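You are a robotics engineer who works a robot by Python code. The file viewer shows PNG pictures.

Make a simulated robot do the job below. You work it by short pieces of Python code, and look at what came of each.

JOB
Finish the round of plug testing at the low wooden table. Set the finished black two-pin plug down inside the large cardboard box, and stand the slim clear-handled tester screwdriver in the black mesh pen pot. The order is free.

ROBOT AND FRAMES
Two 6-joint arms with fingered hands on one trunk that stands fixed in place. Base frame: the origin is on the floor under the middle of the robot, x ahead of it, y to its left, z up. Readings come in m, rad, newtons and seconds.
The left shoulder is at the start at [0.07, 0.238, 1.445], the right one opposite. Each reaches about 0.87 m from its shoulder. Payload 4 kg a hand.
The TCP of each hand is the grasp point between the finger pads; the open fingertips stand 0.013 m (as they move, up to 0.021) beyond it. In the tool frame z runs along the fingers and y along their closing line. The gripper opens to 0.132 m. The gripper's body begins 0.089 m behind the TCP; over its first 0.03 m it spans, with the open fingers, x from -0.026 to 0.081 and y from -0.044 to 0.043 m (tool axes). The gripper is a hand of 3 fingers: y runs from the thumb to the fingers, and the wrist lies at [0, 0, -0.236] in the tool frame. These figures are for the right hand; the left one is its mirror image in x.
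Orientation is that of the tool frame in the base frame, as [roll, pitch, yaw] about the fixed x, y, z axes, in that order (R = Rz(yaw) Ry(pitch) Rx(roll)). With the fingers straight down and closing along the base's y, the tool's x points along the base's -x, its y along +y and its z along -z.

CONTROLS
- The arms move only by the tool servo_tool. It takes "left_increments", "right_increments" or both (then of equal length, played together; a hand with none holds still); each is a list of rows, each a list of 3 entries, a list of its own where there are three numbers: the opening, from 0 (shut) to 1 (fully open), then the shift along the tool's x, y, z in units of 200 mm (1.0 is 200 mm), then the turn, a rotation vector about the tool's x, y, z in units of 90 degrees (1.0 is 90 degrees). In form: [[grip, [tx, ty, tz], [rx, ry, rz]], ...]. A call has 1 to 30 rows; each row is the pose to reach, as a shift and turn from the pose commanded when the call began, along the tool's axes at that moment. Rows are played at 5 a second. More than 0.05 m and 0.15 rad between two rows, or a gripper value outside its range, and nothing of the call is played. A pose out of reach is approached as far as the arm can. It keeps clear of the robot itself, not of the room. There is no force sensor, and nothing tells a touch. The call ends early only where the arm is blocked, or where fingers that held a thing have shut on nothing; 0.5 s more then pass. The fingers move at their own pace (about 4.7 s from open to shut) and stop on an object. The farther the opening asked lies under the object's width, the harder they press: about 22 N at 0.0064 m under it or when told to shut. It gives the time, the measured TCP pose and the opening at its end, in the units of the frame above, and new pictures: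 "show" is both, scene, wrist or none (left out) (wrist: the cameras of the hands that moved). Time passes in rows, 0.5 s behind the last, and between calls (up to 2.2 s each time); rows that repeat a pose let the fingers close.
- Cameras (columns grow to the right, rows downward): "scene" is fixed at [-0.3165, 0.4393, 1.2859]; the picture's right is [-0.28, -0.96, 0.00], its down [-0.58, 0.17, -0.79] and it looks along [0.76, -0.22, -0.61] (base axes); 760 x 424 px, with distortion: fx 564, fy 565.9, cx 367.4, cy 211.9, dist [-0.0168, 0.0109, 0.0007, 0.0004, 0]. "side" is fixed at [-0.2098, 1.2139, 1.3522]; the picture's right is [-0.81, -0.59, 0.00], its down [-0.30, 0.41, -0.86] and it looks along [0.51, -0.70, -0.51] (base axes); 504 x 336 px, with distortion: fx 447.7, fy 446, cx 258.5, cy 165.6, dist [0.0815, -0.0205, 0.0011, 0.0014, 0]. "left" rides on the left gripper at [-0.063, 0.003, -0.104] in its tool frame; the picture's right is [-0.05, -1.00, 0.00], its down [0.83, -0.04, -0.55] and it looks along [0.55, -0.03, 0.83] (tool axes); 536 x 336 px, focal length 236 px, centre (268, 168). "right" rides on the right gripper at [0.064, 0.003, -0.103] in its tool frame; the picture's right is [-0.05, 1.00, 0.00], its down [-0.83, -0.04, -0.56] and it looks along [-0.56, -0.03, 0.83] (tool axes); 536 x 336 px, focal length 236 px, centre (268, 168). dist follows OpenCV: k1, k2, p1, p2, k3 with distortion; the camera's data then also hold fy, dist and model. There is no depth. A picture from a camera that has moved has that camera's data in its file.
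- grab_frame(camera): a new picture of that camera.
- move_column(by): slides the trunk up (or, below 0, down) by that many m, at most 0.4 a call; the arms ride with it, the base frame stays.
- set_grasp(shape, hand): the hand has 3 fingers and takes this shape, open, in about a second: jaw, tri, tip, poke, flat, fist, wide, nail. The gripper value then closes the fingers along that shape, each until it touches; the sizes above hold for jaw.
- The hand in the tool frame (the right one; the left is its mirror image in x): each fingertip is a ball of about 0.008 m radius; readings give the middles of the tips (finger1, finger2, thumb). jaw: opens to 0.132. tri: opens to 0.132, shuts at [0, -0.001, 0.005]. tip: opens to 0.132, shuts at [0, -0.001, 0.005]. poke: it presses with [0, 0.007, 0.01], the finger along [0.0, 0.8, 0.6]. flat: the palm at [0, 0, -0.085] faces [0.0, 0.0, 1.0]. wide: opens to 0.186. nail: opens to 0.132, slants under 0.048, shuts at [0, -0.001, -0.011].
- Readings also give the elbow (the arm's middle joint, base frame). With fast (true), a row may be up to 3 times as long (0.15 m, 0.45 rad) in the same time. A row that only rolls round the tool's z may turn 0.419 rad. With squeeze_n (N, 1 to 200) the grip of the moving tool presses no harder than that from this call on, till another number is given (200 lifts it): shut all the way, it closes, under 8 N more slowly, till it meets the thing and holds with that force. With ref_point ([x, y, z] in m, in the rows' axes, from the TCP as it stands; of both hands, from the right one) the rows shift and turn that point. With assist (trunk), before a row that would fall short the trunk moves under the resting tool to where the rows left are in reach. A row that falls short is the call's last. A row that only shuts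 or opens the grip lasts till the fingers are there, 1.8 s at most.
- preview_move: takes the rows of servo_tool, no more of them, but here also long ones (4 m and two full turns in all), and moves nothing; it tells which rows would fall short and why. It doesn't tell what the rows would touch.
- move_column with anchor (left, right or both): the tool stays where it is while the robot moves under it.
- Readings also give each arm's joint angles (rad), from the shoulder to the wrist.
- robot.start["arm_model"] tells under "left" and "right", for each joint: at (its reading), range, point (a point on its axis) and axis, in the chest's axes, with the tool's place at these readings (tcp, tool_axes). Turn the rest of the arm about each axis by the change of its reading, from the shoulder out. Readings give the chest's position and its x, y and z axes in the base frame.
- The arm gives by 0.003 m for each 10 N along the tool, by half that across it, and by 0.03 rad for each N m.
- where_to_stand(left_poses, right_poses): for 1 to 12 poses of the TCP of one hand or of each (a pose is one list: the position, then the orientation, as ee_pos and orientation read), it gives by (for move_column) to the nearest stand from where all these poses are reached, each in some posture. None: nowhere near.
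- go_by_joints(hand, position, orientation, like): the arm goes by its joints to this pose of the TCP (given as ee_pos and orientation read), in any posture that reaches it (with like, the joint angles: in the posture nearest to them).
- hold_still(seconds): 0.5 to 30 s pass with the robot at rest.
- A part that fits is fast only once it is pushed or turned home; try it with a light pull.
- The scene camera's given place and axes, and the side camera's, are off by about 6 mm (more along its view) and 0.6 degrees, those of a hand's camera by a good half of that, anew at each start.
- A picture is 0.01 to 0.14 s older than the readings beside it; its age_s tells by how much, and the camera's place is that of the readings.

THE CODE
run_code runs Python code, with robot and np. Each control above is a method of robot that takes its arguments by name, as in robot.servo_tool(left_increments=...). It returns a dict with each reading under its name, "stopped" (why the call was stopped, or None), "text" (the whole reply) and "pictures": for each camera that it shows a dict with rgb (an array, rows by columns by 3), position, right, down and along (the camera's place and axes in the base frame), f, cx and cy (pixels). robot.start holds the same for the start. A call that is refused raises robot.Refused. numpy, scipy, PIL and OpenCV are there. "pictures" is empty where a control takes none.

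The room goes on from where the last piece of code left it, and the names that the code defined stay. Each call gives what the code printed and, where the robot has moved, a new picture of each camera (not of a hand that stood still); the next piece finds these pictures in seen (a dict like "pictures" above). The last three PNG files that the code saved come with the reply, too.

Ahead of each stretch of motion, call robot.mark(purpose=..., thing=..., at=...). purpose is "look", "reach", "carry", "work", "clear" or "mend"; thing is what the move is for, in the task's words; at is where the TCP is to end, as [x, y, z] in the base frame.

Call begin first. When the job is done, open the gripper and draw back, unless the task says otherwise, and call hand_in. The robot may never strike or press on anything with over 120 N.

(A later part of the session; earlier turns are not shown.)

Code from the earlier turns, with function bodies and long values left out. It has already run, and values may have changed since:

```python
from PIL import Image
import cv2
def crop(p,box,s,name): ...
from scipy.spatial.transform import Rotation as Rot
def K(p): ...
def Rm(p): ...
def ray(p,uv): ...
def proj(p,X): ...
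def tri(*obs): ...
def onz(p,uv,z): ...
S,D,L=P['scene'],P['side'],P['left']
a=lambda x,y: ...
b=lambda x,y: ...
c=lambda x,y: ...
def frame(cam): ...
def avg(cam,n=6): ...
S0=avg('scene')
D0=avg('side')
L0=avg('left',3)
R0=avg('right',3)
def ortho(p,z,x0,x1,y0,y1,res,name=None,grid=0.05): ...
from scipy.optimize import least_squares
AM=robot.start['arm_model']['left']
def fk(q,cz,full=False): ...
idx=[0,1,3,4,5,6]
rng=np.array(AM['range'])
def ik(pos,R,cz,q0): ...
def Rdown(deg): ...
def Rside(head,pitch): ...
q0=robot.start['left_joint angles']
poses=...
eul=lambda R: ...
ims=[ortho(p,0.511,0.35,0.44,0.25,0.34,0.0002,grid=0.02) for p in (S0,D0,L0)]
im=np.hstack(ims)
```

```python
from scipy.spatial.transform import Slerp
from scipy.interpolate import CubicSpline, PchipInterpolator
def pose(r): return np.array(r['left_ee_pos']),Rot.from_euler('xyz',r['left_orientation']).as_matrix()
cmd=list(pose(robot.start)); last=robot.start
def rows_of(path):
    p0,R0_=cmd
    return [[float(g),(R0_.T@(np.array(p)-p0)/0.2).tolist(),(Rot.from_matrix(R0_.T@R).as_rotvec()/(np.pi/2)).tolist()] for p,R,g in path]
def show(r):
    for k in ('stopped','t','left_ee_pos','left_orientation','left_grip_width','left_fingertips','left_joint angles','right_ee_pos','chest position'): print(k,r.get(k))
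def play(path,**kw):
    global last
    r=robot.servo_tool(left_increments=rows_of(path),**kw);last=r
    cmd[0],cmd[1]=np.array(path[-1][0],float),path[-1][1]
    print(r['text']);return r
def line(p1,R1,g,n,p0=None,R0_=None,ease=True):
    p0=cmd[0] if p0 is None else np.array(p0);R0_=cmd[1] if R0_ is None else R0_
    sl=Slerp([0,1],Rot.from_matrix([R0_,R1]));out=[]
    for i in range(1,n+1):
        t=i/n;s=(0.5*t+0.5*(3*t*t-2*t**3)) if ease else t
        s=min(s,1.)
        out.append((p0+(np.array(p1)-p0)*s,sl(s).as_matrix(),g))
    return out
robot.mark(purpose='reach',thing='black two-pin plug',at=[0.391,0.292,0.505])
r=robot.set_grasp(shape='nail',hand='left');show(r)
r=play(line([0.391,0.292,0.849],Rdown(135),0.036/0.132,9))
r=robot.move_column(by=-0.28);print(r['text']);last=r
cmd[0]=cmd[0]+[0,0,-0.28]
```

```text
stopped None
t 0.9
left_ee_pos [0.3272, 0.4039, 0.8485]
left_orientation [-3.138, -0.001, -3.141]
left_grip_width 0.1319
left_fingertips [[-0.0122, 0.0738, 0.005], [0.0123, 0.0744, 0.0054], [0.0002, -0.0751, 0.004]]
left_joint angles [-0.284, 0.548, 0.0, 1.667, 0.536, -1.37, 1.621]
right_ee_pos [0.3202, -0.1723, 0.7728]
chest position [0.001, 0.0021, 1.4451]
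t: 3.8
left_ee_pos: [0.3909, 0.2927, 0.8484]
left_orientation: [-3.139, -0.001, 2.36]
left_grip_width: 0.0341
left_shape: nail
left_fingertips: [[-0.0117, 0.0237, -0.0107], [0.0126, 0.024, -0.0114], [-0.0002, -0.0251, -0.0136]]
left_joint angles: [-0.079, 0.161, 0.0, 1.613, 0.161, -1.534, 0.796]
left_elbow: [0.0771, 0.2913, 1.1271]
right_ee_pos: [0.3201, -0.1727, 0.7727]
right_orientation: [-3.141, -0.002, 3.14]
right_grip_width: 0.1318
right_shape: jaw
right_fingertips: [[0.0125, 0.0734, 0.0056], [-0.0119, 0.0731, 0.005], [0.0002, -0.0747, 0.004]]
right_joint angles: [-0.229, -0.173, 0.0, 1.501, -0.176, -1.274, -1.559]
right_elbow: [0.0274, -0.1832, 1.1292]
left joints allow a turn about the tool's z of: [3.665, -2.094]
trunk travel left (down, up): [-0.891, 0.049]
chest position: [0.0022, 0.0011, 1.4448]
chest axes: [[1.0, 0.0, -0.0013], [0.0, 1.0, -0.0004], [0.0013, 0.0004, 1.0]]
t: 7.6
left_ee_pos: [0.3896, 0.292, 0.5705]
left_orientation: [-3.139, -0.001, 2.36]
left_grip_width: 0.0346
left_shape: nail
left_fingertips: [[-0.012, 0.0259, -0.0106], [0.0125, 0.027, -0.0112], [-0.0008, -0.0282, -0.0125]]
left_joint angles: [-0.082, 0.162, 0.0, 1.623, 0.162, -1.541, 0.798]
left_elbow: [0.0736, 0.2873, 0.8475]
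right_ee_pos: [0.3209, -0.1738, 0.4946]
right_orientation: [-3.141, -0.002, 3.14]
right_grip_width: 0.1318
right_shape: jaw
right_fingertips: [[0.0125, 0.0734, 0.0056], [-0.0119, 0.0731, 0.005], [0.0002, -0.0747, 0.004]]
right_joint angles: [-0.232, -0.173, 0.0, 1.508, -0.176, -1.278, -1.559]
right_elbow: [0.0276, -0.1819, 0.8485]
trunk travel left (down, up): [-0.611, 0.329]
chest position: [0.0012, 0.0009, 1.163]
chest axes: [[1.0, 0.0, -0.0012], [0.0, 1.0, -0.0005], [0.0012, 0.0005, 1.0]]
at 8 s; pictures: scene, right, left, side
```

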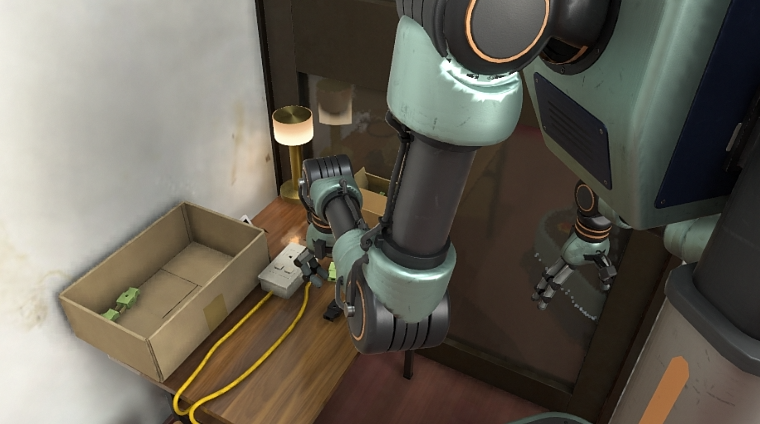

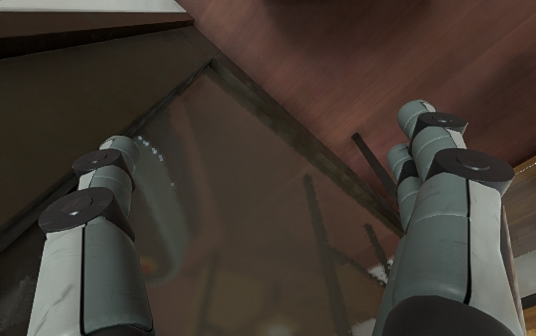

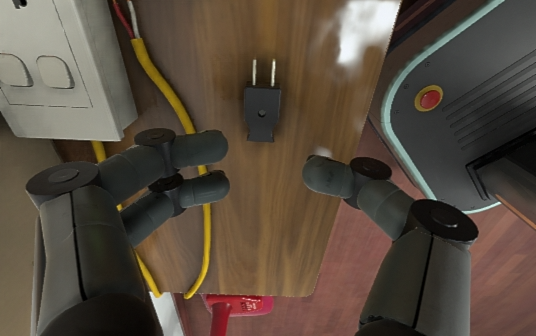

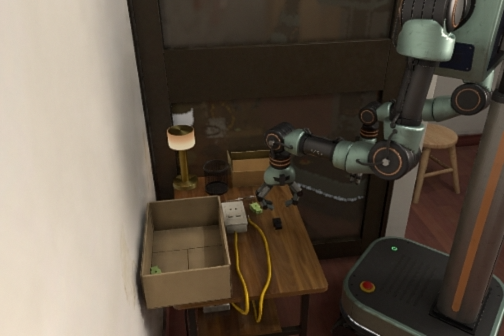

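```python
L1=avg('left',4);S1=avg('scene',4);D1=avg('side',4)
print({a_:b_ for a_,b_ in L1.items() if a_!='rgb'})
p,R=pose(last)
im=cv2.resize(L1['rgb'],None,fx=3,fy=3,interpolation=cv2.INTER_CUBIC)
for t in last['left_fingertips']:
    X=p+R@t;u=proj(L1,X)[0];rr=0.008*L1['f']/((X-L1['position'])@L1['along'])
    cv2.circle(im,tuple(((u+.5)*3).astype(int)),int(rr*3),(255,0,0),1)
Image.fromarray(im).save('a.png')
crop(L1,(222,50,302,150),10,'b.png');crop(L0,(315,0,375,40),16,'c.png')
```

```text
{'position': array([0.4361, 0.2489, 0.6734]), 'right': array([-0.667 , -0.7451,  0.0013]), 'down': array([-0.619 ,  0.5553,  0.5554]), 'along': array([-0.4145,  0.3696, -0.8315]), 'f': 235.8, 'cx': 268.0, 'cy': 168.0, 'age_s': 0.044}
at 8 s; pictures: a.png, b.png, c.png
```

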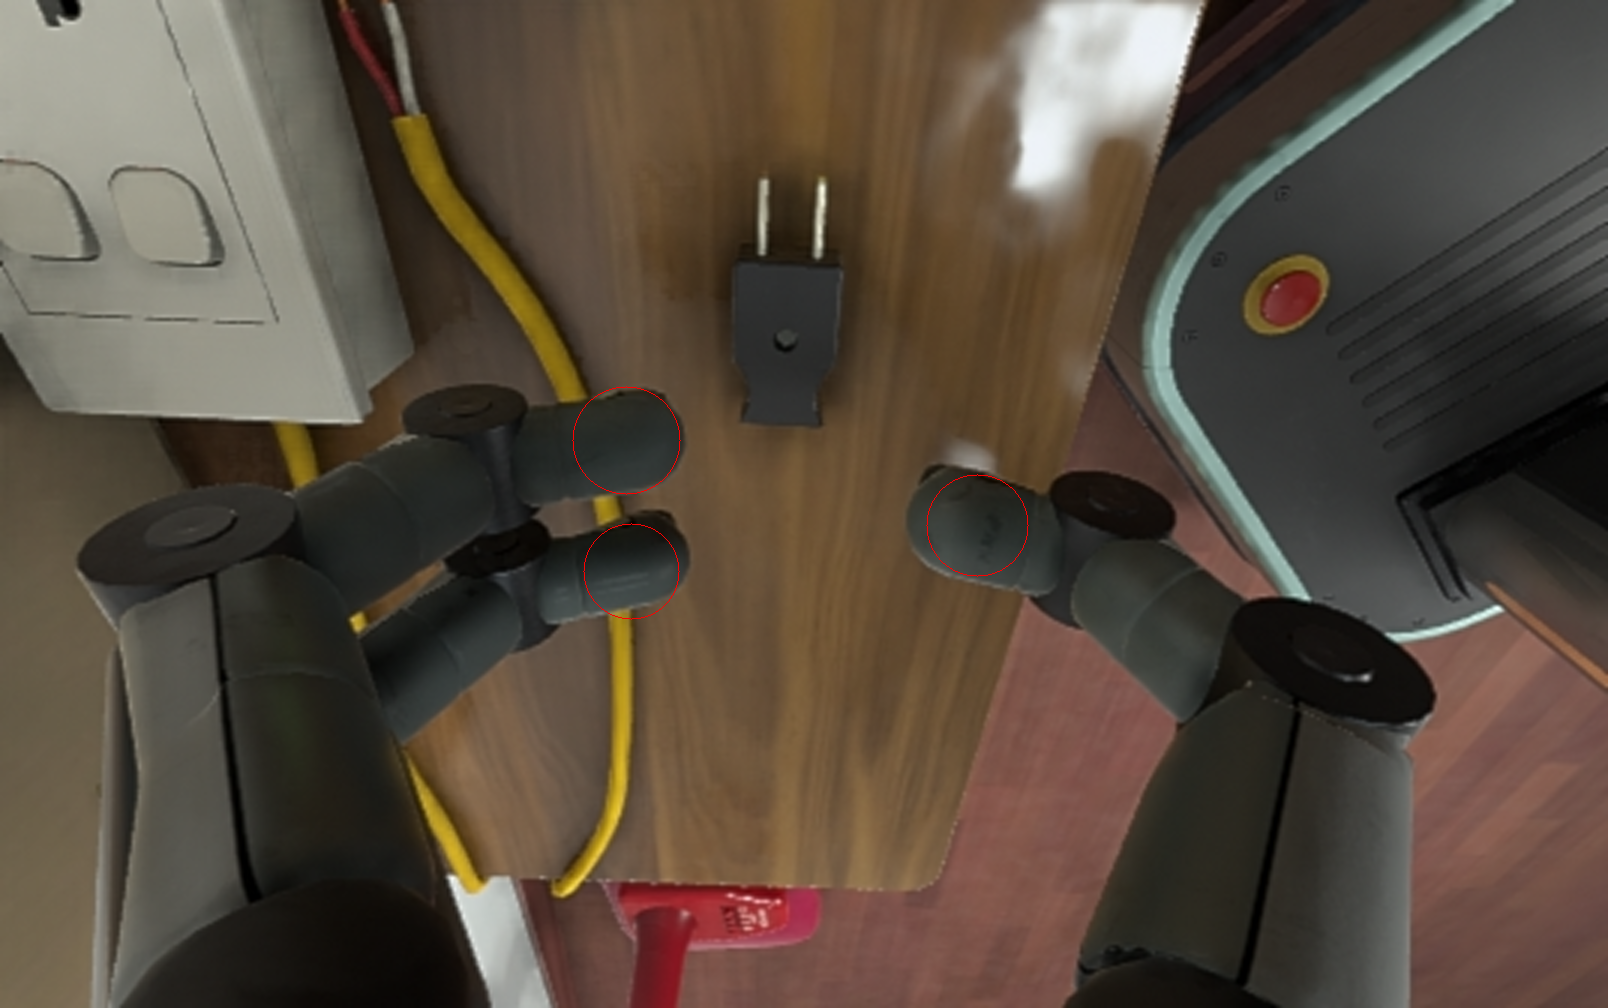

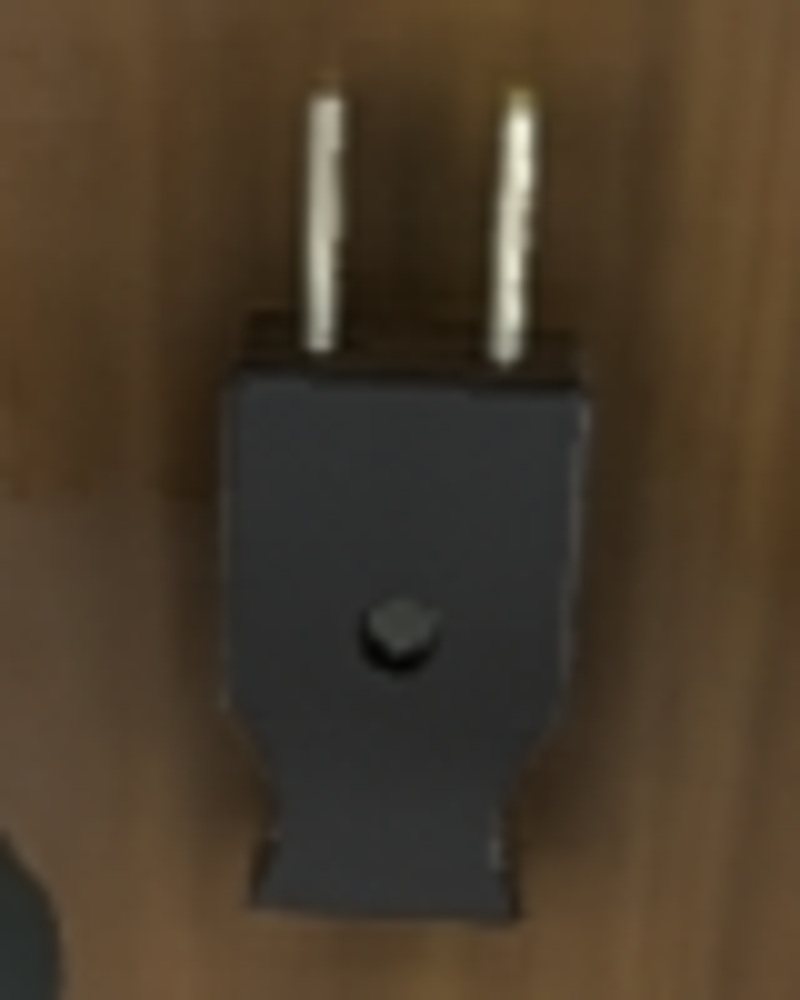

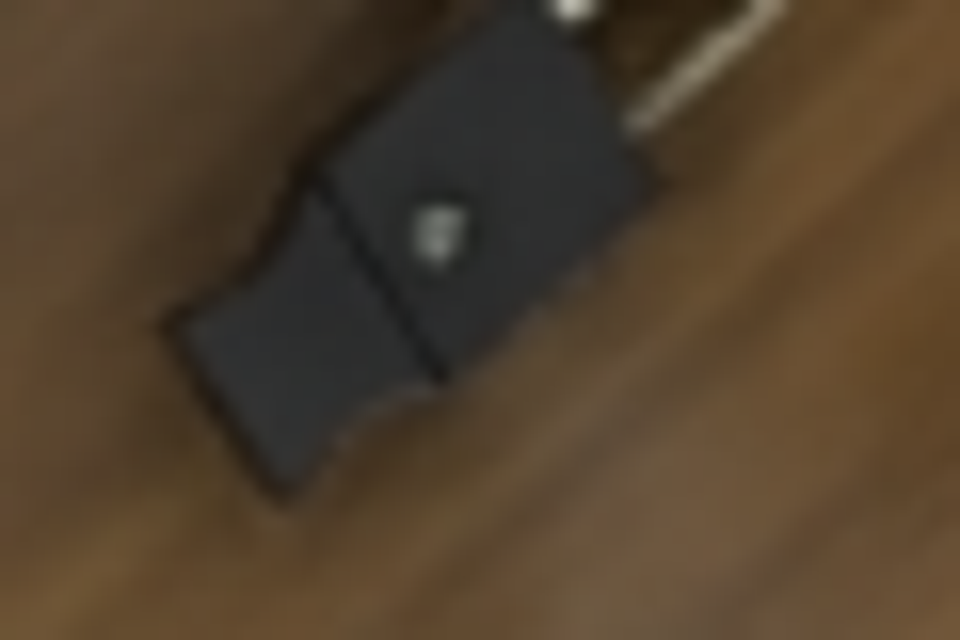

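```python
e=lambda x,y:(222+x/10-.5,50+y/10-.5)
f_=lambda x,y:(315+x/16-.5,y/16-.5)
scS=proj(S0,[0.3945,0.2942,0.511])[0]
print(tri((L1,e(399,636)),(L0,f_(438,233))))
print(tri((L1,e(399,636)),(S0,scS)))
print(tri((L1,e(399,636)),(D0,proj(D0,[0.390,0.293,0.511])[0])))
print(tri((L1,e(399,636)),(L0,f_(438,233)),(S0,scS),(D0,proj(D0,[0.390,0.293,0.511])[0])))
for z in (0.508,0.512,0.516):
    print(z,[ (R.T@(onz(L1,e(*uv),z)-p))[:2].round(4) for uv in [(399,636),(225,378),(592,392),(225,708),(568,718),(252,910),(520,920)]])
g_=lambda x,y:(x/3-.5,y/3-.5)
print('cable end',tri((L1,g_(410,118)),(S0,a(396,662)),(D0,b(594,545))))
print('sock corner',tri((L1,g_(363,422)),(S0,a(285,692)),(D0,b(588,568))))
print('sock corner bottom',tri((L1,g_(412,352)),(S0,a(292,742)),(D0,b(585,608))))
crop(S1,(270,220,380,340),8,'a.png');crop(D1,(230,150,320,250),10,'b.png')
for cam in (S1,D1): print([proj(cam,p+R@t)[0] for t in last['left_fingertips']])
```

```text
(array([0.3928, 0.292 , 0.5127]), [0.00133018213791195, 0.0013301821379119298])
(array([0.3939, 0.2936, 0.5113]), [0.0006773584276636797, 0.0006773584276637415])
(array([0.3921, 0.2926, 0.5098]), [0.0013992165592148053, 0.001399216559214639])
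(array([0.3923, 0.2927, 0.5114]), [0.0013544312393207534, 0.0017568724708414958, 0.0021343193949099983, 0.0020155349822535778])
0.508 [array([-0.001 ,  0.0037]), array([-0.0188,  0.0163]), array([-0.0192, -0.0089]), array([0.0052, 0.0164]), array([ 0.0047, -0.0091]), array([0.0219, 0.0144]), array([ 0.0217, -0.0066])]
0.512 [array([-0.0025,  0.0037]), array([-0.0199,  0.016 ]), array([-0.0202, -0.0087]), array([0.0036, 0.0161]), array([ 0.0031, -0.0088]), array([0.0198, 0.0141]), array([ 0.0196, -0.0064])]
0.516 [array([-0.004 ,  0.0036]), array([-0.021 ,  0.0156]), array([-0.0213, -0.0084]), array([0.0019, 0.0157]), array([ 0.0014, -0.0086]), array([0.0178, 0.0138]), array([ 0.0176, -0.0062])]
cable end (array([0.4799, 0.3231, 0.5   ]), [0.0017266562283525305, 0.0021841330359452992, 0.0028223430895033532])
sock corner (array([0.4466, 0.3721, 0.5288]), [0.0017945785755240568, 0.0012654387507346064, 0.0029727790022355113])
sock corner bottom (array([0.4509, 0.3713, 0.4967]), [0.0020816339358775055, 0.0019217356834258011, 0.0038721400494042242])
[array([325.6926, 271.5424]), array([317.8788, 279.52  ]), array([348.5735, 284.7918])]
[array([268.1927, 200.6492]), array([269.3158, 205.2007]), array([286.6688, 200.5553])]
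at 8 s; pictures: a.png, b.png
```

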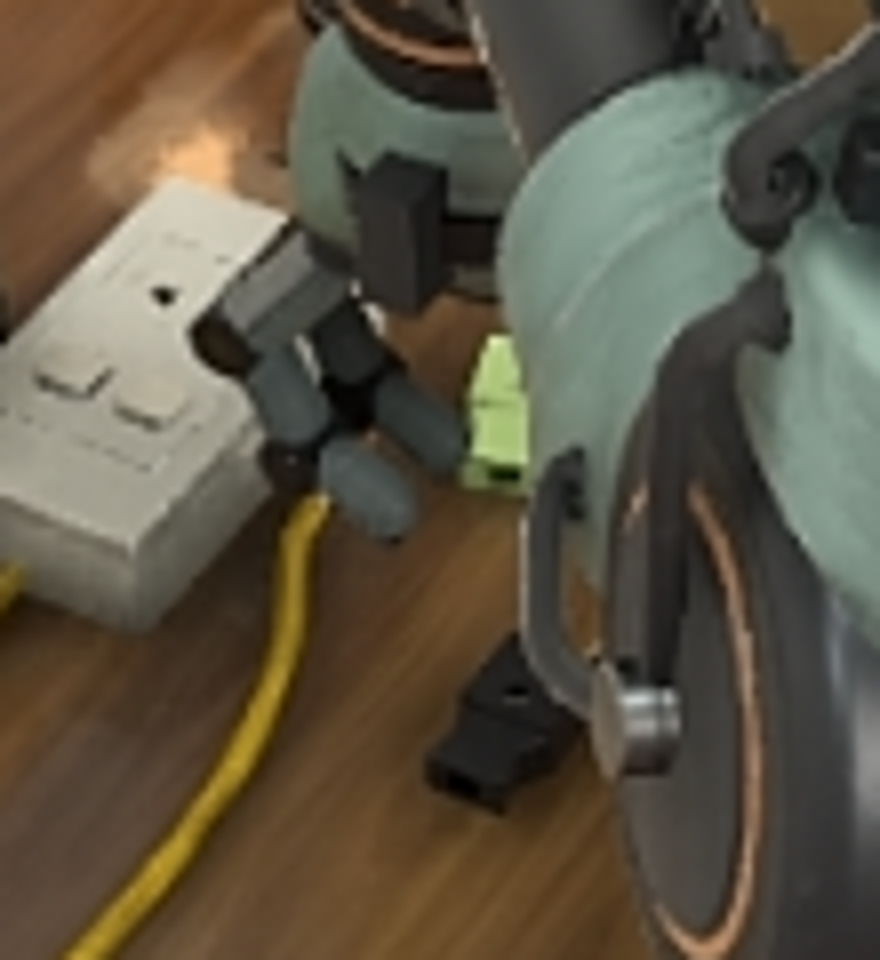

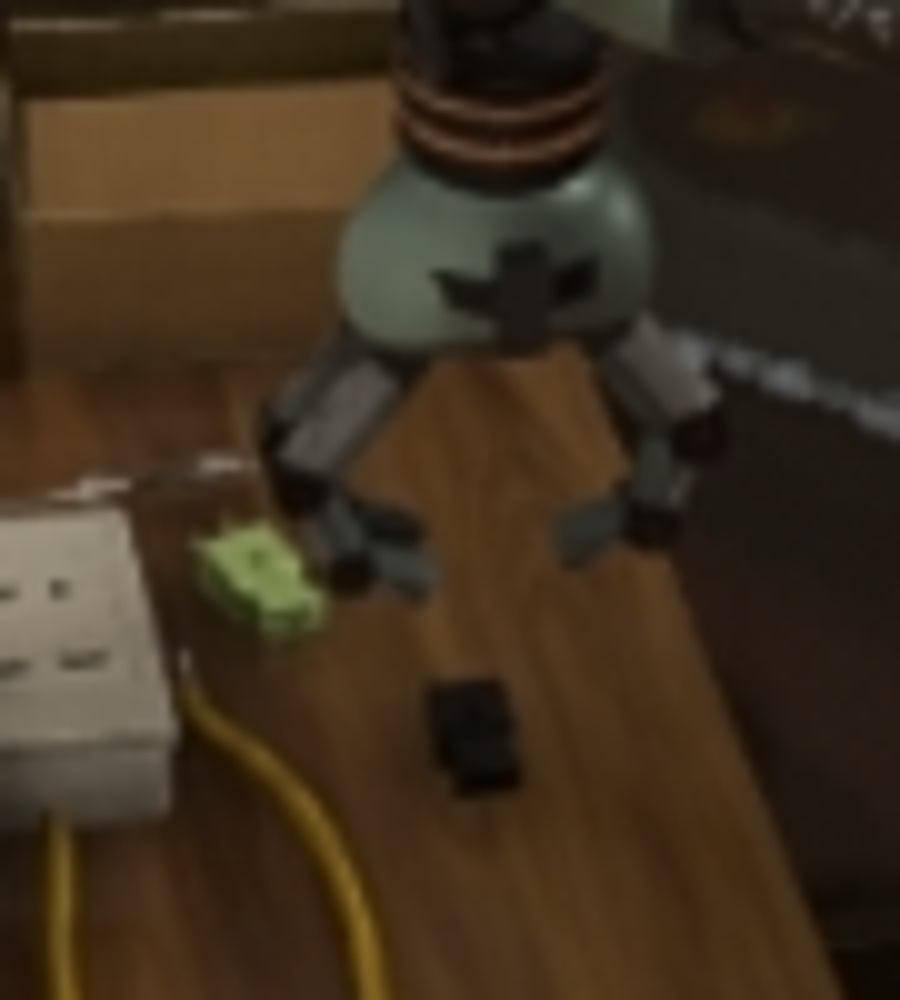

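```python
p,R=pose(last);cmd[0],cmd[1]=p,R
tgt=p+R@np.array([-0.004,0.004,0]);tgt[2]=0.496
print(tgt)
robot.mark(purpose='reach',thing='black two-pin plug',at=tgt.tolist())
G=0.036/0.132
path=[(np.r_[p[:2]+(tgt[:2]-p[:2])*s,z],Rdown(135),G) for s,z in [(.3,.558),(.7,.54),(1,.523),(1,.51),(1,.502),(1,.498),(1,.496)]]
r=play(path)
```

```text
[0.3953 0.292  0.496 ]
t: 9.1
left_ee_pos: [0.3951, 0.2914, 0.4961]
left_orientation: [3.134, 0.003, 2.348]
left_grip_width: 0.0348
left_shape: nail
left_fingertips: [[-0.0123, 0.025, -0.0112], [0.012, 0.0249, -0.0109], [-0.0008, -0.0282, -0.0125]]
left_joint angles: [-0.007, 0.124, 0.0, 1.306, 0.126, -1.293, 0.747]
left_elbow: [0.0982, 0.2789, 0.8464]
right_ee_pos: [0.3209, -0.1741, 0.4941]
right_orientation: [3.14, -0.002, 3.14]
right_grip_width: 0.1318
right_shape: jaw
right_fingertips: [[0.0125, 0.0734, 0.0056], [-0.0119, 0.0731, 0.005], [0.0002, -0.0747, 0.004]]
right_joint angles: [-0.23, -0.173, 0.0, 1.503, -0.176, -1.276, -1.559]
right_elbow: [0.0268, -0.1833, 0.8497]
left joints allow a turn about the tool's z of: [3.665, -2.269]
trunk travel left (down, up): [-0.611, 0.329]
chest position: [0.0009, 0.0005, 1.1634]
chest axes: [[1.0, 0.0, -0.001], [0.0, 1.0, -0.0001], [0.001, 0.0001, 1.0]]
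at 9 s; pictures: scene, left, side
```

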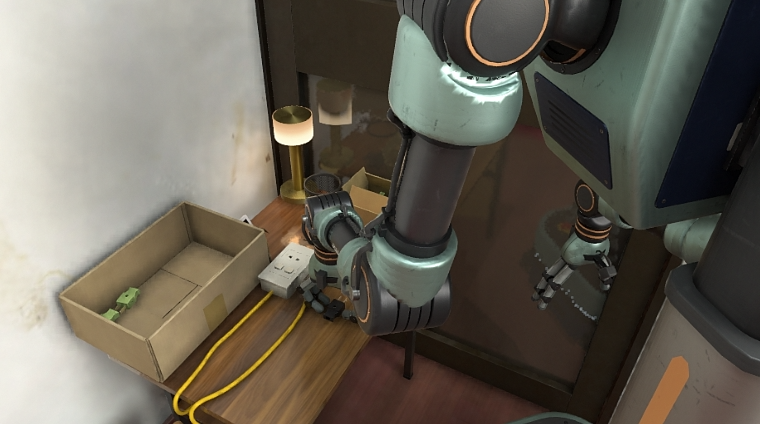

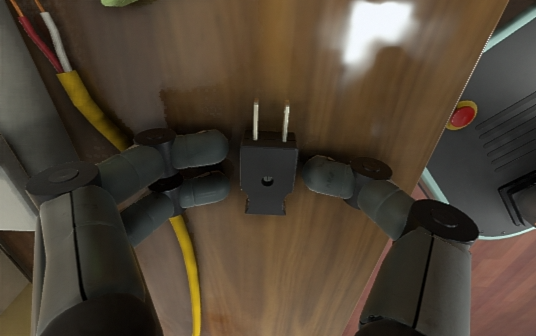

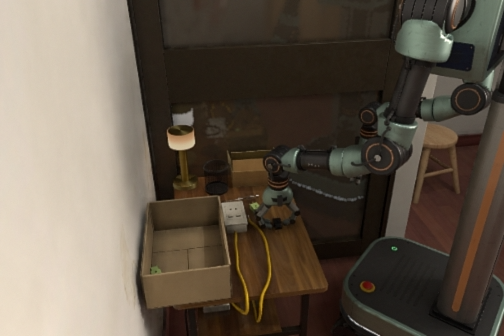

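```python
L2=avg('left',4);D2=avg('side',4)
crop(L2,(200,85,340,225),7,'a.png');crop(D2,(240,185,310,245),14,'b.png')
# table plane by photo-consistency of the wood grain
def ncc(pa,pb,z,box,res=0.0005):
    A=ortho(pa,z,*box,res,grid=0).astype(np.float32).mean(2);B=ortho(pb,z,*box,res,grid=0).astype(np.float32).mean(2)
    hp=lambda I:cv2.GaussianBlur(I,(0,0),1)-cv2.GaussianBlur(I,(0,0),6)
    A,B=hp(A)[6:-6,6:-6],hp(B)[6:-6,6:-6];return float((A*B).sum()/np.sqrt((A*A).sum()*(B*B).sum()))
for box in [(0.39,0.43,0.22,0.255),(0.425,0.46,0.275,0.31),(0.31,0.36,0.32,0.36),(0.45,0.485,0.31,0.335)]:
    zs=np.arange(0.486,0.508,0.001);v=[ncc(L1,L2,z,box) for z in zs];print(box,zs[np.argmax(v)],np.round(v,2))
```

```text
(0.39, 0.43, 0.22, 0.255) 0.488 [ 0.08  0.09  0.09  0.09  0.09  0.08  0.07  0.07  0.05  0.04  0.03  0.02
  0.01 -0.   -0.01 -0.02 -0.03 -0.04 -0.04 -0.05 -0.05 -0.05 -0.05]
(0.425, 0.46, 0.275, 0.31) 0.504 [-0.02 -0.02 -0.01 -0.    0.02  0.04  0.07  0.1   0.12  0.13  0.13  0.14
  0.15  0.16  0.17  0.18  0.19  0.2   0.2   0.2   0.2   0.18  0.16]
(0.31, 0.36, 0.32, 0.36) 0.49 [0.74 0.77 0.78 0.79 0.79 0.79 0.78 0.76 0.73 0.69 0.65 0.59 0.53 0.45
 0.38 0.31 0.24 0.19 0.16 0.13 0.1  0.08 0.06]
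(0.45, 0.485, 0.31, 0.335) 0.505 [-0.2  -0.3  -0.36 -0.39 -0.39 -0.35 -0.29 -0.21 -0.11  0.    0.11  0.21
  0.31  0.41  0.52  0.61  0.7   0.77  0.84  0.88  0.88  0.82  0.71]
at 9 s; pictures: a.png, b.png
```

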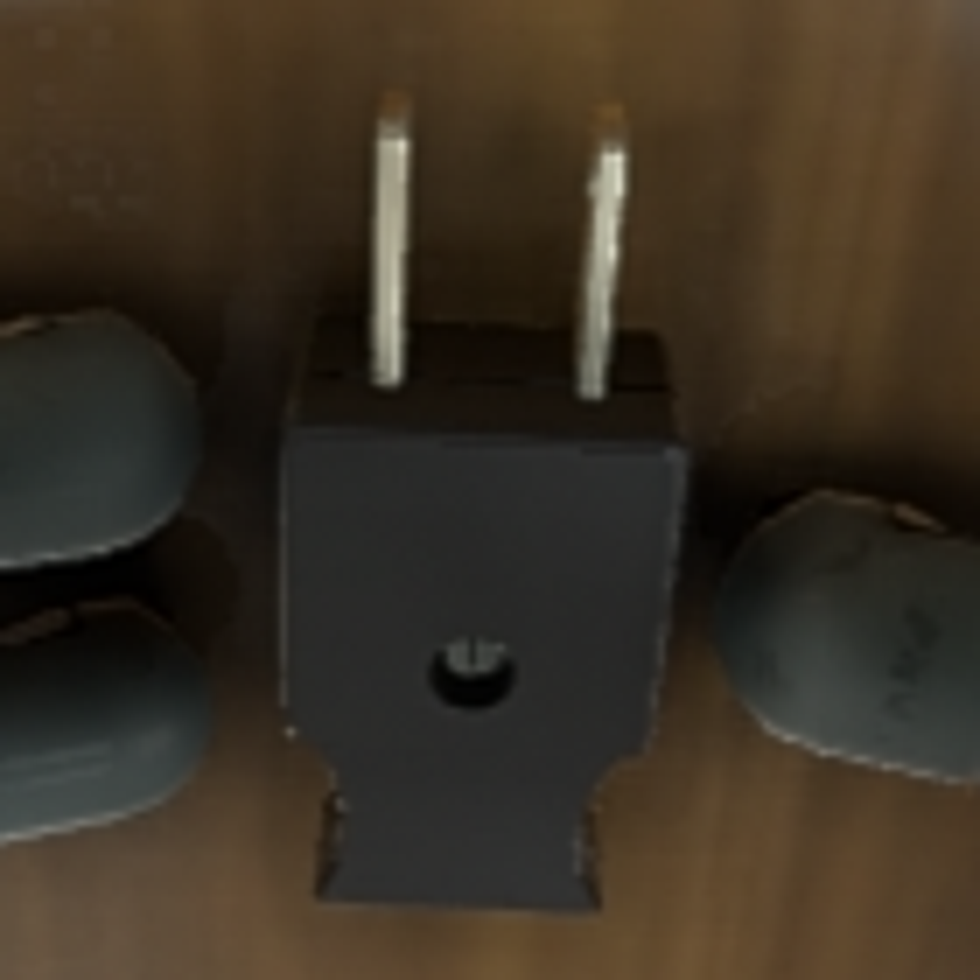

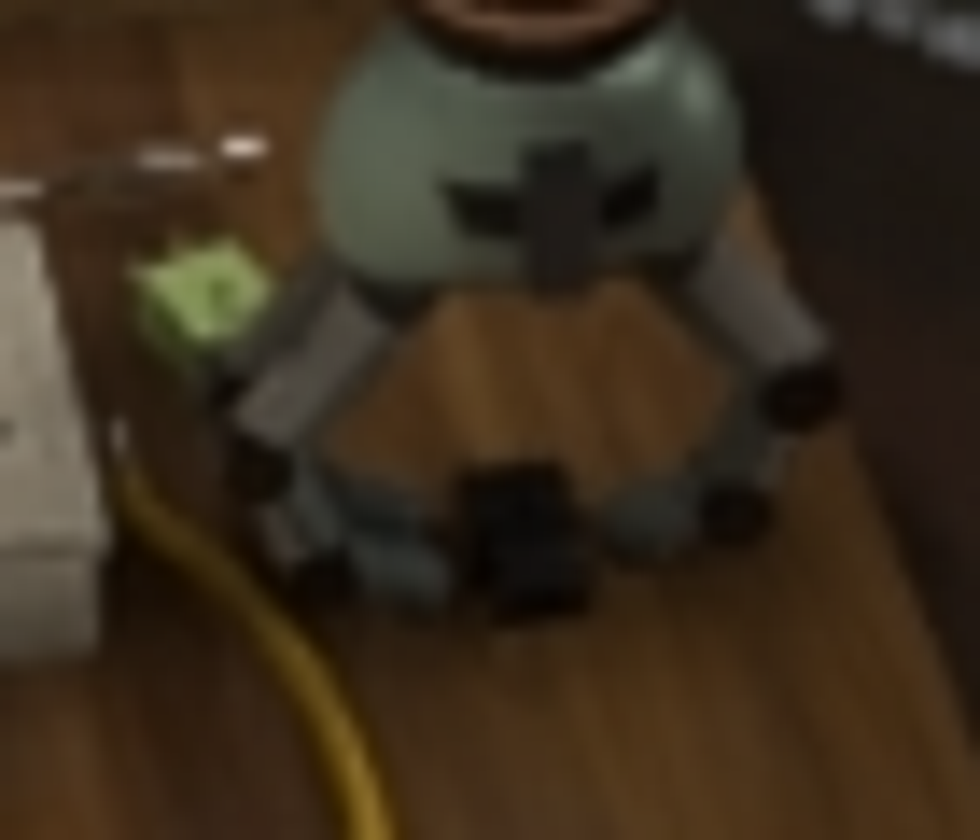

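```python
h=lambda x,y:(200+x/7-.5,85+y/7-.5)
for u1,u2 in [((399,636),(473,673)),((225,378),(283,428)),((592,392),(688,447)),((252,910),(315,900)),((520,920),(603,912)),((245,315),(318,315)),((578,328),(660,332))]:
    print(tri((L1,e(*u1)),(L2,h(*u2))))
for z in (0.506,0.509,0.512,0.515):
    print(z,np.linalg.norm(onz(L1,e(225,378),z)-onz(L1,e(592,392),z)),np.linalg.norm(onz(L2,h(283,428),z)-onz(L2,h(688,447),z)))
for z in (0.494,0.497,0.5):
    print(z,R.T@(onz(L2,h(489,323),z)-onz(L2,h(486,437),0.512)))
```

```text
(array([0.3948, 0.2926, 0.5143]), [0.0006176035739074046, 0.0006176035739074989])
(array([0.4155, 0.2891, 0.5139]), [0.0005358031935790325, 0.0005358031935789677])
(array([0.3984, 0.2719, 0.5139]), [0.0006599902936087857, 0.0006599902936088501])
(array([0.3859, 0.3164, 0.5122]), [0.0007845746632554793, 0.0007845746632554391])
(array([0.3714, 0.3014, 0.5125]), [0.0003939101320349193, 0.0003939101320350765])
(array([0.4153, 0.2887, 0.498 ]), [0.0002514251637420257, 0.00025142516374202547])
(array([0.3989, 0.2719, 0.4983]), [0.0006991440533676677, 0.0006991440533677608])
0.506 0.02554978756556094 0.02635510104144847
0.509 0.025091906067970255 0.025520198157347643
0.512 0.024634024570379495 0.024685295273246814
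0.515 0.024176143072788814 0.02385039238914603
0.494 [ 0.0007 -0.0001  0.018 ]
0.497 [-0.0007 -0.0001  0.015 ]
0.5 [-0.0021 -0.      0.012 ]
at 9 s; pictures: none, as the robot has not moved
```

```python
print('estop',tri((L0,(357,112)),(L1,(430,98)),(D0,(367,287))))
print('green led',tri((L0,(431.5,117)),(D0,(394,249))))
for uv in [(450,92),(456,105),(425,86),(365,86)]: print(onz(L0,uv,0.24))
print('green plugs',onz(S0,(128,296),0.512),onz(S0,(110,314),0.512),onz(D0,b(128,797),0.512))
print('box floor',tri((S0,(199,285)),(D0,b(288,697))), tri((S0,(191,241.5)),(D0,b(118,603))))
for cz in (1.06,1.045,1.03):
    for pp in ([0.505,0.555,0.502],[0.505,0.555,0.63]):
        q,e_=ik(np.array(pp),Rdown(90),cz,q0);print(cz,pp,q.round(2),round(e_,4))
print(ik(np.array([0.505,0.555,0.64]),Rdown(90),1.163,q0))
r=play([(cmd[0],cmd[1],0)],squeeze_n=8)
```

```text
estop (array([0.1405, 0.1164, 0.2431]), [0.0017688797631133357, 0.0018088986269575525, 0.0019771909386473788])
green led (array([ 0.1393, -0.1215,  0.2425]), [0.0032841203095343423, 0.0032841203095344018])
[ 0.216 -0.148  0.24 ]
[ 0.1782 -0.1856  0.24  ]
[ 0.2292 -0.0658  0.24  ]
[0.2201 0.1109 0.24  ]
green plugs [0.5287 0.6629 0.512 ] [0.4904 0.6928 0.512 ] [0.5349 0.654  0.512 ]
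box floor (array([0.537 , 0.5339, 0.4957]), [0.0008833691790529735, 0.000883369179053121]) (array([0.6659, 0.5417, 0.5067]), [0.0010547257957098494, 0.0010547257957101502])
1.06 [0.505, 0.555, 0.502] [ 0.61  0.55  0.    0.57  0.47 -1.28 -0.48] 0.0
1.06 [0.505, 0.555, 0.63] [ 0.47  0.71  0.    1.11  0.62 -1.68 -0.3 ] 0.0
1.045 [0.505, 0.555, 0.502] [ 0.56  0.57  0.    0.68  0.49 -1.35 -0.45] 0.0
1.045 [0.505, 0.555, 0.63] [ 0.48  0.72  0.    1.14  0.64 -1.71 -0.28] 0.0
1.03 [0.505, 0.555, 0.502] [ 0.53  0.59  0.    0.76  0.51 -1.4  -0.42] 0.0
1.03 [0.505, 0.555, 0.63] [ 0.48  0.74  0.    1.17  0.65 -1.75 -0.27] 0.0
(array([ 0.5239,  0.5951,  0.    ,  0.7887,  0.5137, -1.4213, -0.4113]), np.float64(2.170816264423135e-09))
t: 10.5
left_ee_pos: [0.3958, 0.2939, 0.4967]
left_orientation: [3.134, 0.003, 2.348]
left_grip_width: 0.0224
left_shape: nail
left_fingertips: [[-0.0122, 0.0174, -0.0123], [0.0123, 0.0179, -0.012], [-0.0007, -0.0205, -0.0124]]
left_joint angles: [-0.007, 0.124, 0.0, 1.304, 0.126, -1.292, 0.745]
left_elbow: [0.0982, 0.2789, 0.8464]
right_ee_pos: [0.3203, -0.1749, 0.4939]
right_orientation: [-3.141, -0.002, 3.14]
right_grip_width: 0.1318
right_shape: jaw
right_fingertips: [[0.0125, 0.0734, 0.0056], [-0.0119, 0.0731, 0.005], [0.0002, -0.0747, 0.004]]
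right_joint angles: [-0.23, -0.173, 0.0, 1.503, -0.176, -1.276, -1.559]
right_elbow: [0.0268, -0.1833, 0.8497]
left joints allow a turn about the tool's z of: [3.665, -2.269]
trunk travel left (down, up): [-0.611, 0.329]
chest position: [0.0011, 0.0007, 1.1633]
chest axes: [[1.0, 0.0, -0.0011], [0.0, 1.0, -0.0002], [0.0011, 0.0002, 1.0]]
at 11 s; pictures: scene, left, side
```

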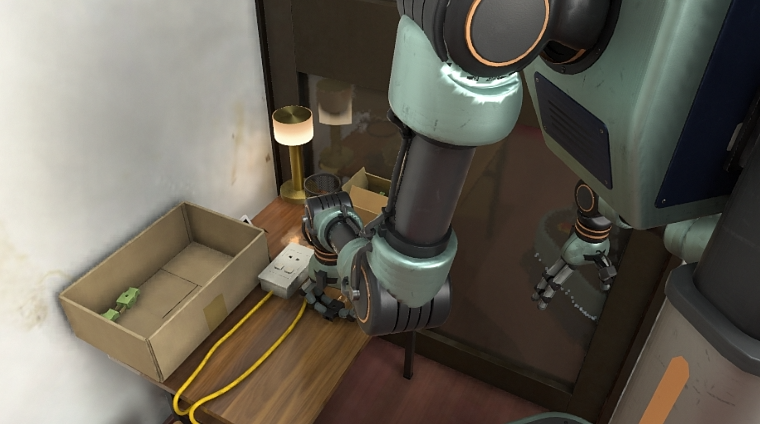

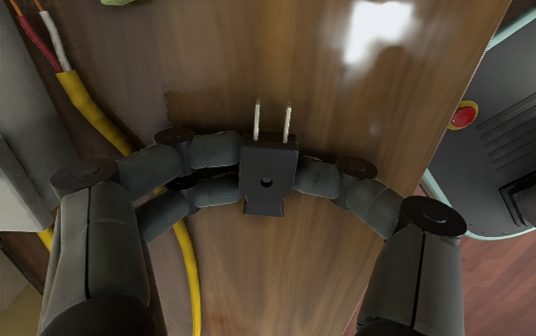

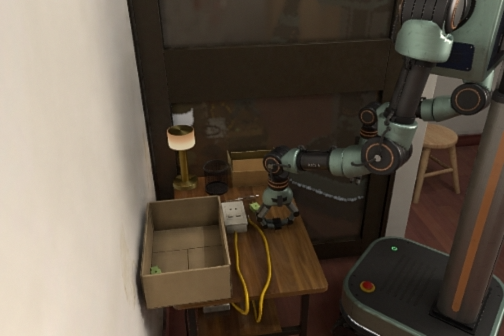

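```python
def spline(keys):
    # keys: (row, pos, R, grip); starts at the commanded pose
    ts=[0]+[k[0] for k in keys];ps=np.array([cmd[0]]+[np.array(k[1],float) for k in keys])
    f=PchipInterpolator(ts,ps);sl=Slerp(ts,Rot.from_matrix([cmd[1]]+[k[2] for k in keys]));out=[]
    for i in range(1,ts[-1]+1):
        g=[k[3] for k in keys if k[0]>=i][0];out.append((f(i),sl(i).as_matrix(),g))
    return out
def check(path,cz=None,verbose=True):
    q=np.array(last['left_joint angles']);cz=cz or last['chest position'][2];pp,RR=cmd
    for p_,R_,g in path:
        q,e_=ik(np.array(p_),R_,cz,q)
        if verbose: print(np.round(p_,3),q[idx].round(2),round(e_,4),'step',round(np.linalg.norm(p_-pp),3),round(Rot.from_matrix(R_@RR.T).magnitude(),3))
        pp,RR=np.array(p_),R_
x0,y0,z0=cmd[0]
path=spline([(1,[x0,y0,z0+.008],Rdown(135),0),(2,[x0,y0,z0+.016],Rdown(135),0),(3,[x0,y0,z0+.03],Rdown(135),0),
 (6,[x0+.006,y0+.012,.605],Rdown(129),0),(9,[.435,.38,.652],Rdown(116),0),(13,[.492,.52,.652],Rdown(96),0),(15,[.508,.558,.645],Rdown(90),0)])
check(path)
robot.mark(purpose='carry',thing='black two-pin plug',at=[0.508,0.558,0.501])
r=play(path)
```

```text
[0.395 0.292 0.504] [-0.01  0.13  1.33  0.13 -1.33  0.75] 0.0 step 0.008 0.0
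[0.395 0.292 0.512] [-0.02  0.13  1.37  0.13 -1.35  0.76] 0.0 step 0.008 0.0
[0.395 0.292 0.526] [-0.03  0.13  1.43  0.14 -1.4   0.77] 0.0 step 0.014 0.0
[0.396 0.294 0.55 ] [-0.05  0.15  1.52  0.15 -1.47  0.74] 0.0 step 0.024 0.035
[0.398 0.298 0.58 ] [-0.05  0.18  1.62  0.18 -1.56  0.72] 0.0 step 0.03 0.035
[0.401 0.304 0.605] [-0.05  0.21  1.69  0.21 -1.64  0.71] 0.0 step 0.026 0.035
[0.409 0.32  0.626] [-0.03  0.27  1.72  0.27 -1.69  0.64] 0.0 step 0.028 0.076
[0.421 0.349 0.644] [ 0.02  0.36  1.7   0.37 -1.71  0.57] 0.0 step 0.036 0.076
[0.435 0.38  0.652] [ 0.06  0.44  1.63  0.44 -1.69  0.48] 0.0 step 0.035 0.076
[0.449 0.414 0.652] [ 0.12  0.5   1.53  0.5  -1.65  0.35] 0.0 step 0.037 0.087
[0.465 0.453 0.652] [ 0.19  0.55  1.39  0.54 -1.61  0.18] 0.0 step 0.042 0.087
[0.48  0.49  0.652] [ 0.28  0.58  1.23  0.56 -1.56  0.  ] 0.0 step 0.04 0.087
[0.492 0.52  0.652] [ 0.37  0.6   1.07  0.55 -1.52 -0.17] 0.0 step 0.032 0.087
[0.501 0.542 0.65 ] [ 0.46  0.6   0.92  0.54 -1.48 -0.3 ] 0.0 step 0.023 0.052
[0.508 0.558 0.645] [ 0.54  0.6   0.77  0.51 -1.43 -0.42] 0.0 step 0.018 0.052
t: 14.0
left_ee_pos: [0.5072, 0.5574, 0.6449]
left_orientation: [-3.141, 0.003, 1.566]
left_grip_width: 0.0203
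left_shape: nail
left_fingertips: [[-0.0121, 0.0177, -0.0111], [0.0115, 0.0167, -0.0109], [0.0005, -0.0206, -0.0109]]
left_joint angles: [0.527, 0.604, 0.0, 0.799, 0.52, -1.433, -0.415]
left_elbow: [0.2274, 0.4159, 0.9521]
right_ee_pos: [0.3207, -0.1731, 0.4944]
right_orientation: [-3.141, -0.002, 3.14]
right_grip_width: 0.1318
right_shape: jaw
right_fingertips: [[0.0125, 0.0734, 0.0056], [-0.0119, 0.0731, 0.005], [0.0002, -0.0747, 0.004]]
right_joint angles: [-0.232, -0.173, 0.0, 1.504, -0.176, -1.274, -1.559]
right_elbow: [0.0268, -0.1833, 0.8497]
left joints allow a turn about the tool's z of: [2.443, -3.316]
trunk travel left (down, up): [-0.611, 0.329]
chest position: [0.0022, 0.0014, 1.1649]
chest axes: [[1.0, 0.0001, -0.002], [-0.0001, 1.0, -0.0012], [0.002, 0.0012, 1.0]]
at 14 s; pictures: scene, left, side
```

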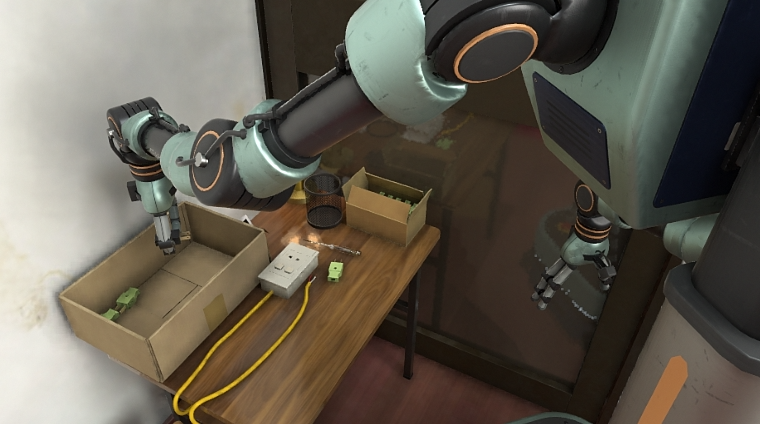

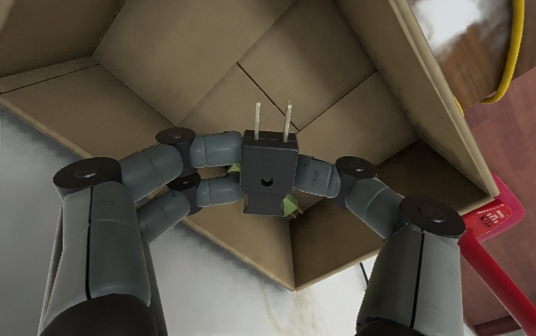

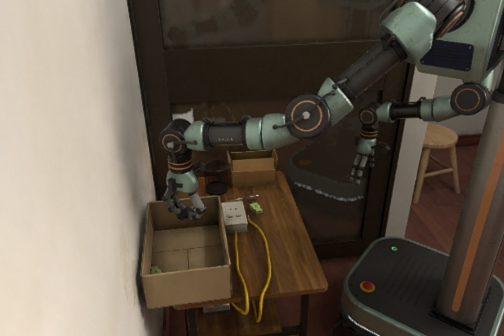

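```python
L3=avg('left',4);S3=avg('scene',6);D3=avg('side',6)
print(tri((L3,(237,63)),(D0,b(288,697))))
print('corner',tri((L3,(95,61)),(D0,b(118,603)),(S0,(191,241.5))))
print('c3',tri((L3,(294,290)),(D0,b(60,830)),(S0,(59,295))))
print('c4',tri((L3,(497,197)),(D0,b(499,774)),(S0,(148,338))))
ortho(L3,0.502,0.3,0.75,0.35,0.8,0.0005,'a.png')
crop(S3,(50,190,280,390),5,'b.png');crop(S3,(285,160,375,270),10,'c.png')
```

```text
(array([0.537 , 0.5364, 0.4968]), [0.002299957149879529, 0.002299957149879402])
corner (array([0.6694, 0.541 , 0.5052]), [0.00243508846252323, 0.0013273781728928141, 0.0023530293418487676])
c3 (array([0.4663, 0.7485, 0.6029]), [0.003454864770925731, 0.002561423827232821, 0.001179659377373724])
c4 (array([0.3231, 0.6038, 0.6055]), [0.003294621042427788, 0.0029971685711656215, 0.0017077348612916116])
at 14 s; pictures: a.png, b.png, c.png
```

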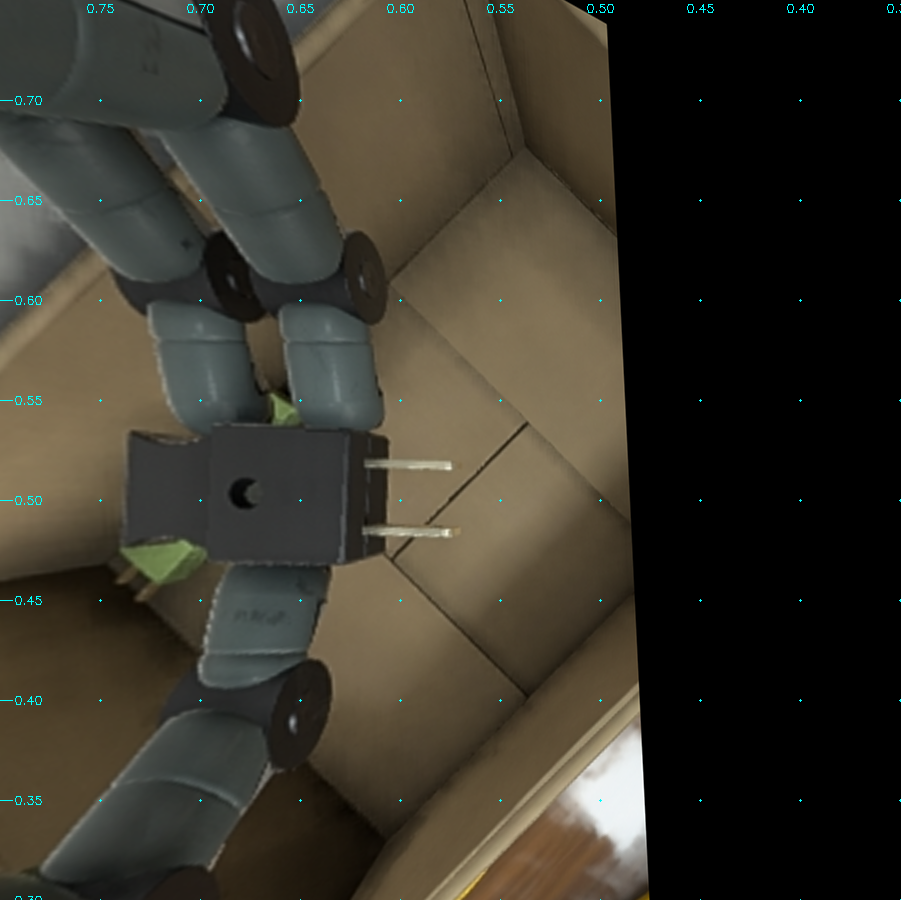

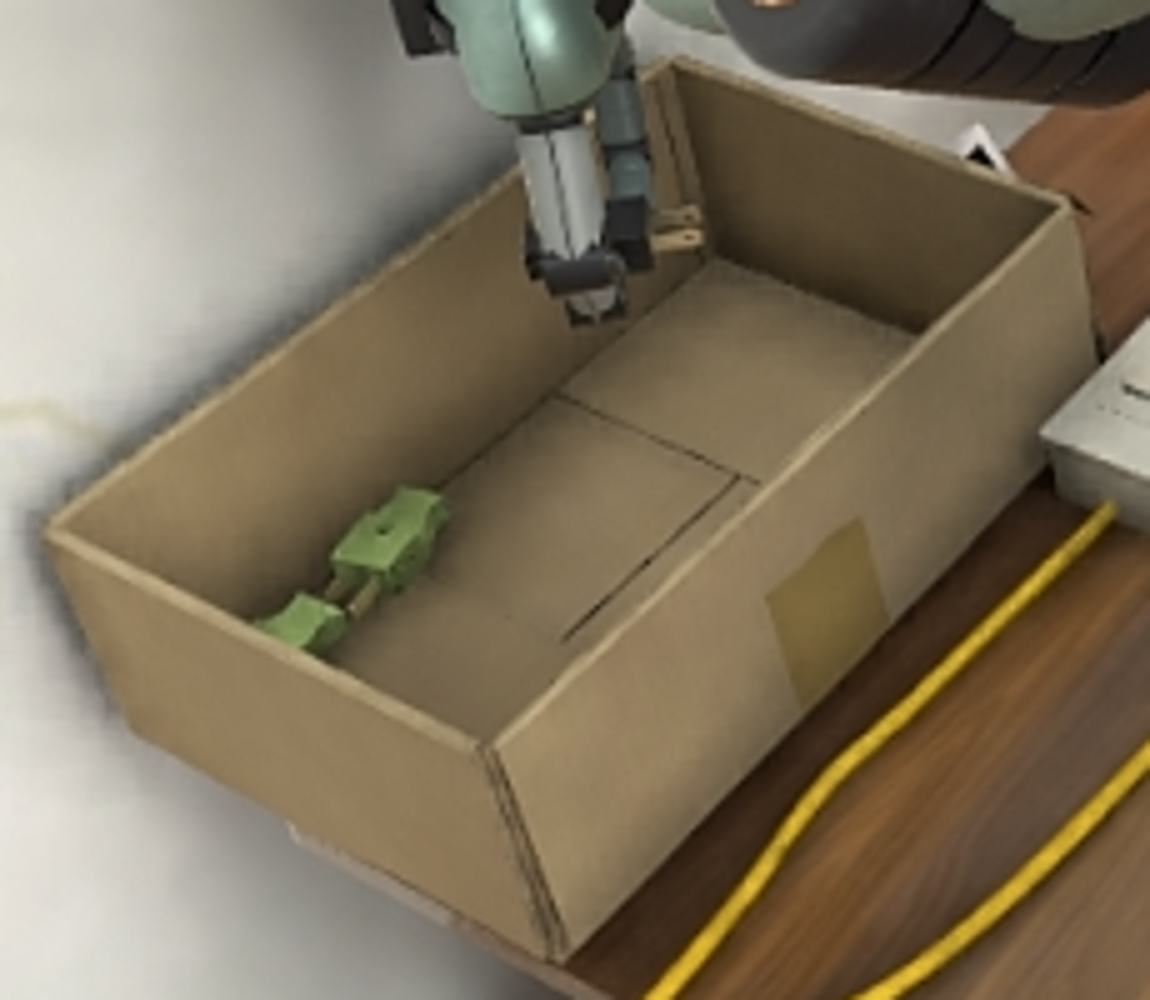

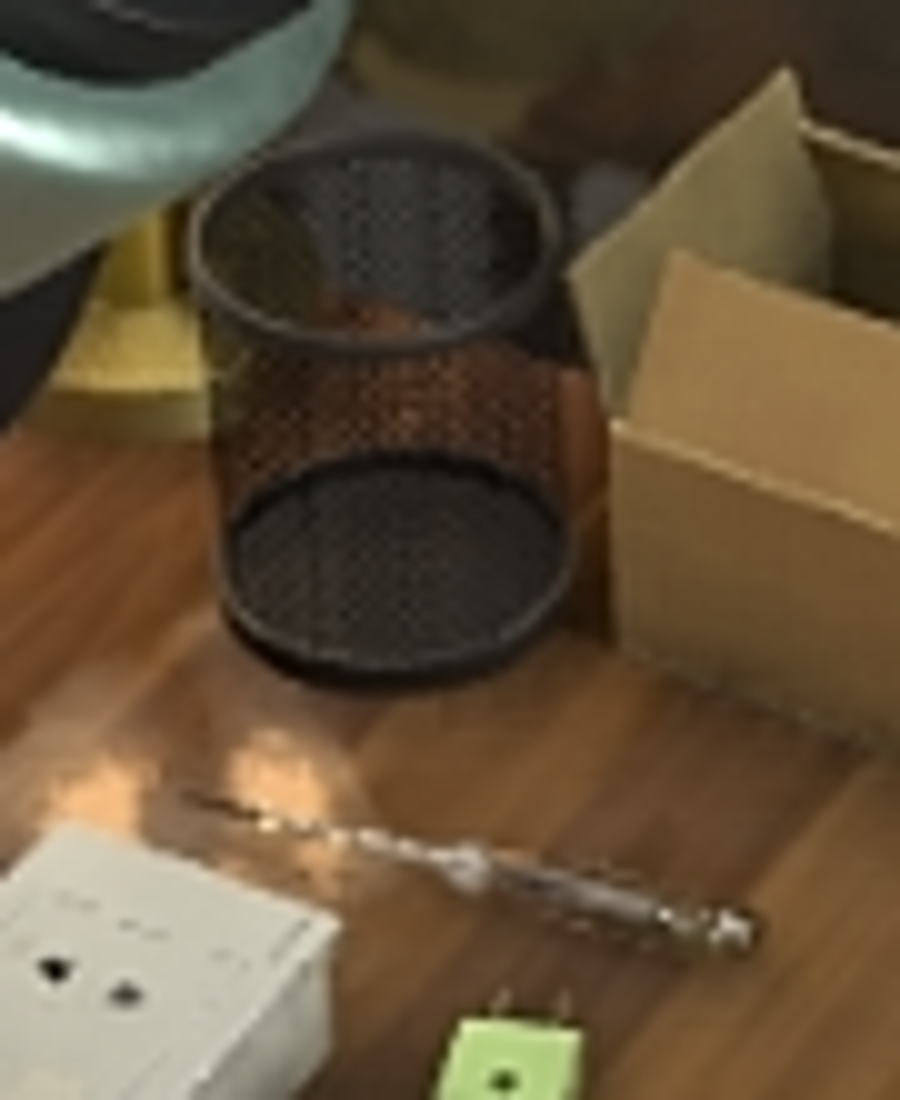

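```python
robot.mark(purpose='carry',thing='black two-pin plug',at=[0.508,0.560,0.4995])
r=robot.move_column(by=-0.105);last=r;show(r)
cmd[0],cmd[1]=pose(r)
path=[(np.array([0.508,0.560,z]),Rdown(90),0) for z in (.526,.514,.506,.502,.4995)]
r=play(path)
```

```text
stopped None
t 15.8
left_ee_pos [0.5078, 0.5577, 0.5403]
left_orientation [3.14, -0.004, 1.568]
left_grip_width 0.0203
left_fingertips [[-0.0121, 0.0177, -0.0111], [0.0115, 0.0167, -0.0109], [0.0005, -0.0206, -0.0109]]
left_joint angles [0.522, 0.604, 0.0, 0.806, 0.517, -1.431, -0.41]
right_ee_pos [0.3201, -0.1748, 0.3895]
chest position [0.0024, 0.0006, 1.06]
t: 17.0
left_ee_pos: [0.5088, 0.56, 0.5018]
left_orientation: [3.14, 0.0, 1.564]
left_grip_width: 0.0206
left_shape: nail
left_fingertips: [[-0.0121, 0.0177, -0.0111], [0.0115, 0.0167, -0.0109], [0.0005, -0.0206, -0.0109]]
left_joint angles: [0.632, 0.557, 0.0, 0.527, 0.463, -1.269, -0.503]
left_elbow: [0.2543, 0.4077, 0.8593]
right_ee_pos: [0.3201, -0.1752, 0.3892]
right_orientation: [-3.141, -0.002, 3.14]
right_grip_width: 0.1318
right_shape: jaw
right_fingertips: [[0.0125, 0.0734, 0.0056], [-0.0119, 0.0731, 0.005], [0.0002, -0.0747, 0.004]]
right_joint angles: [-0.23, -0.173, 0.0, 1.503, -0.176, -1.274, -1.559]
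right_elbow: [0.0269, -0.1821, 0.7464]
left joints allow a turn about the tool's z of: [2.443, -3.491]
trunk travel left (down, up): [-0.506, 0.434]
chest position: [0.001, 0.0009, 1.0591]
chest axes: [[1.0, 0.0, -0.0013], [0.0, 1.0, -0.0005], [0.0013, 0.0005, 1.0]]
at 17 s; pictures: scene, right, left, side
```

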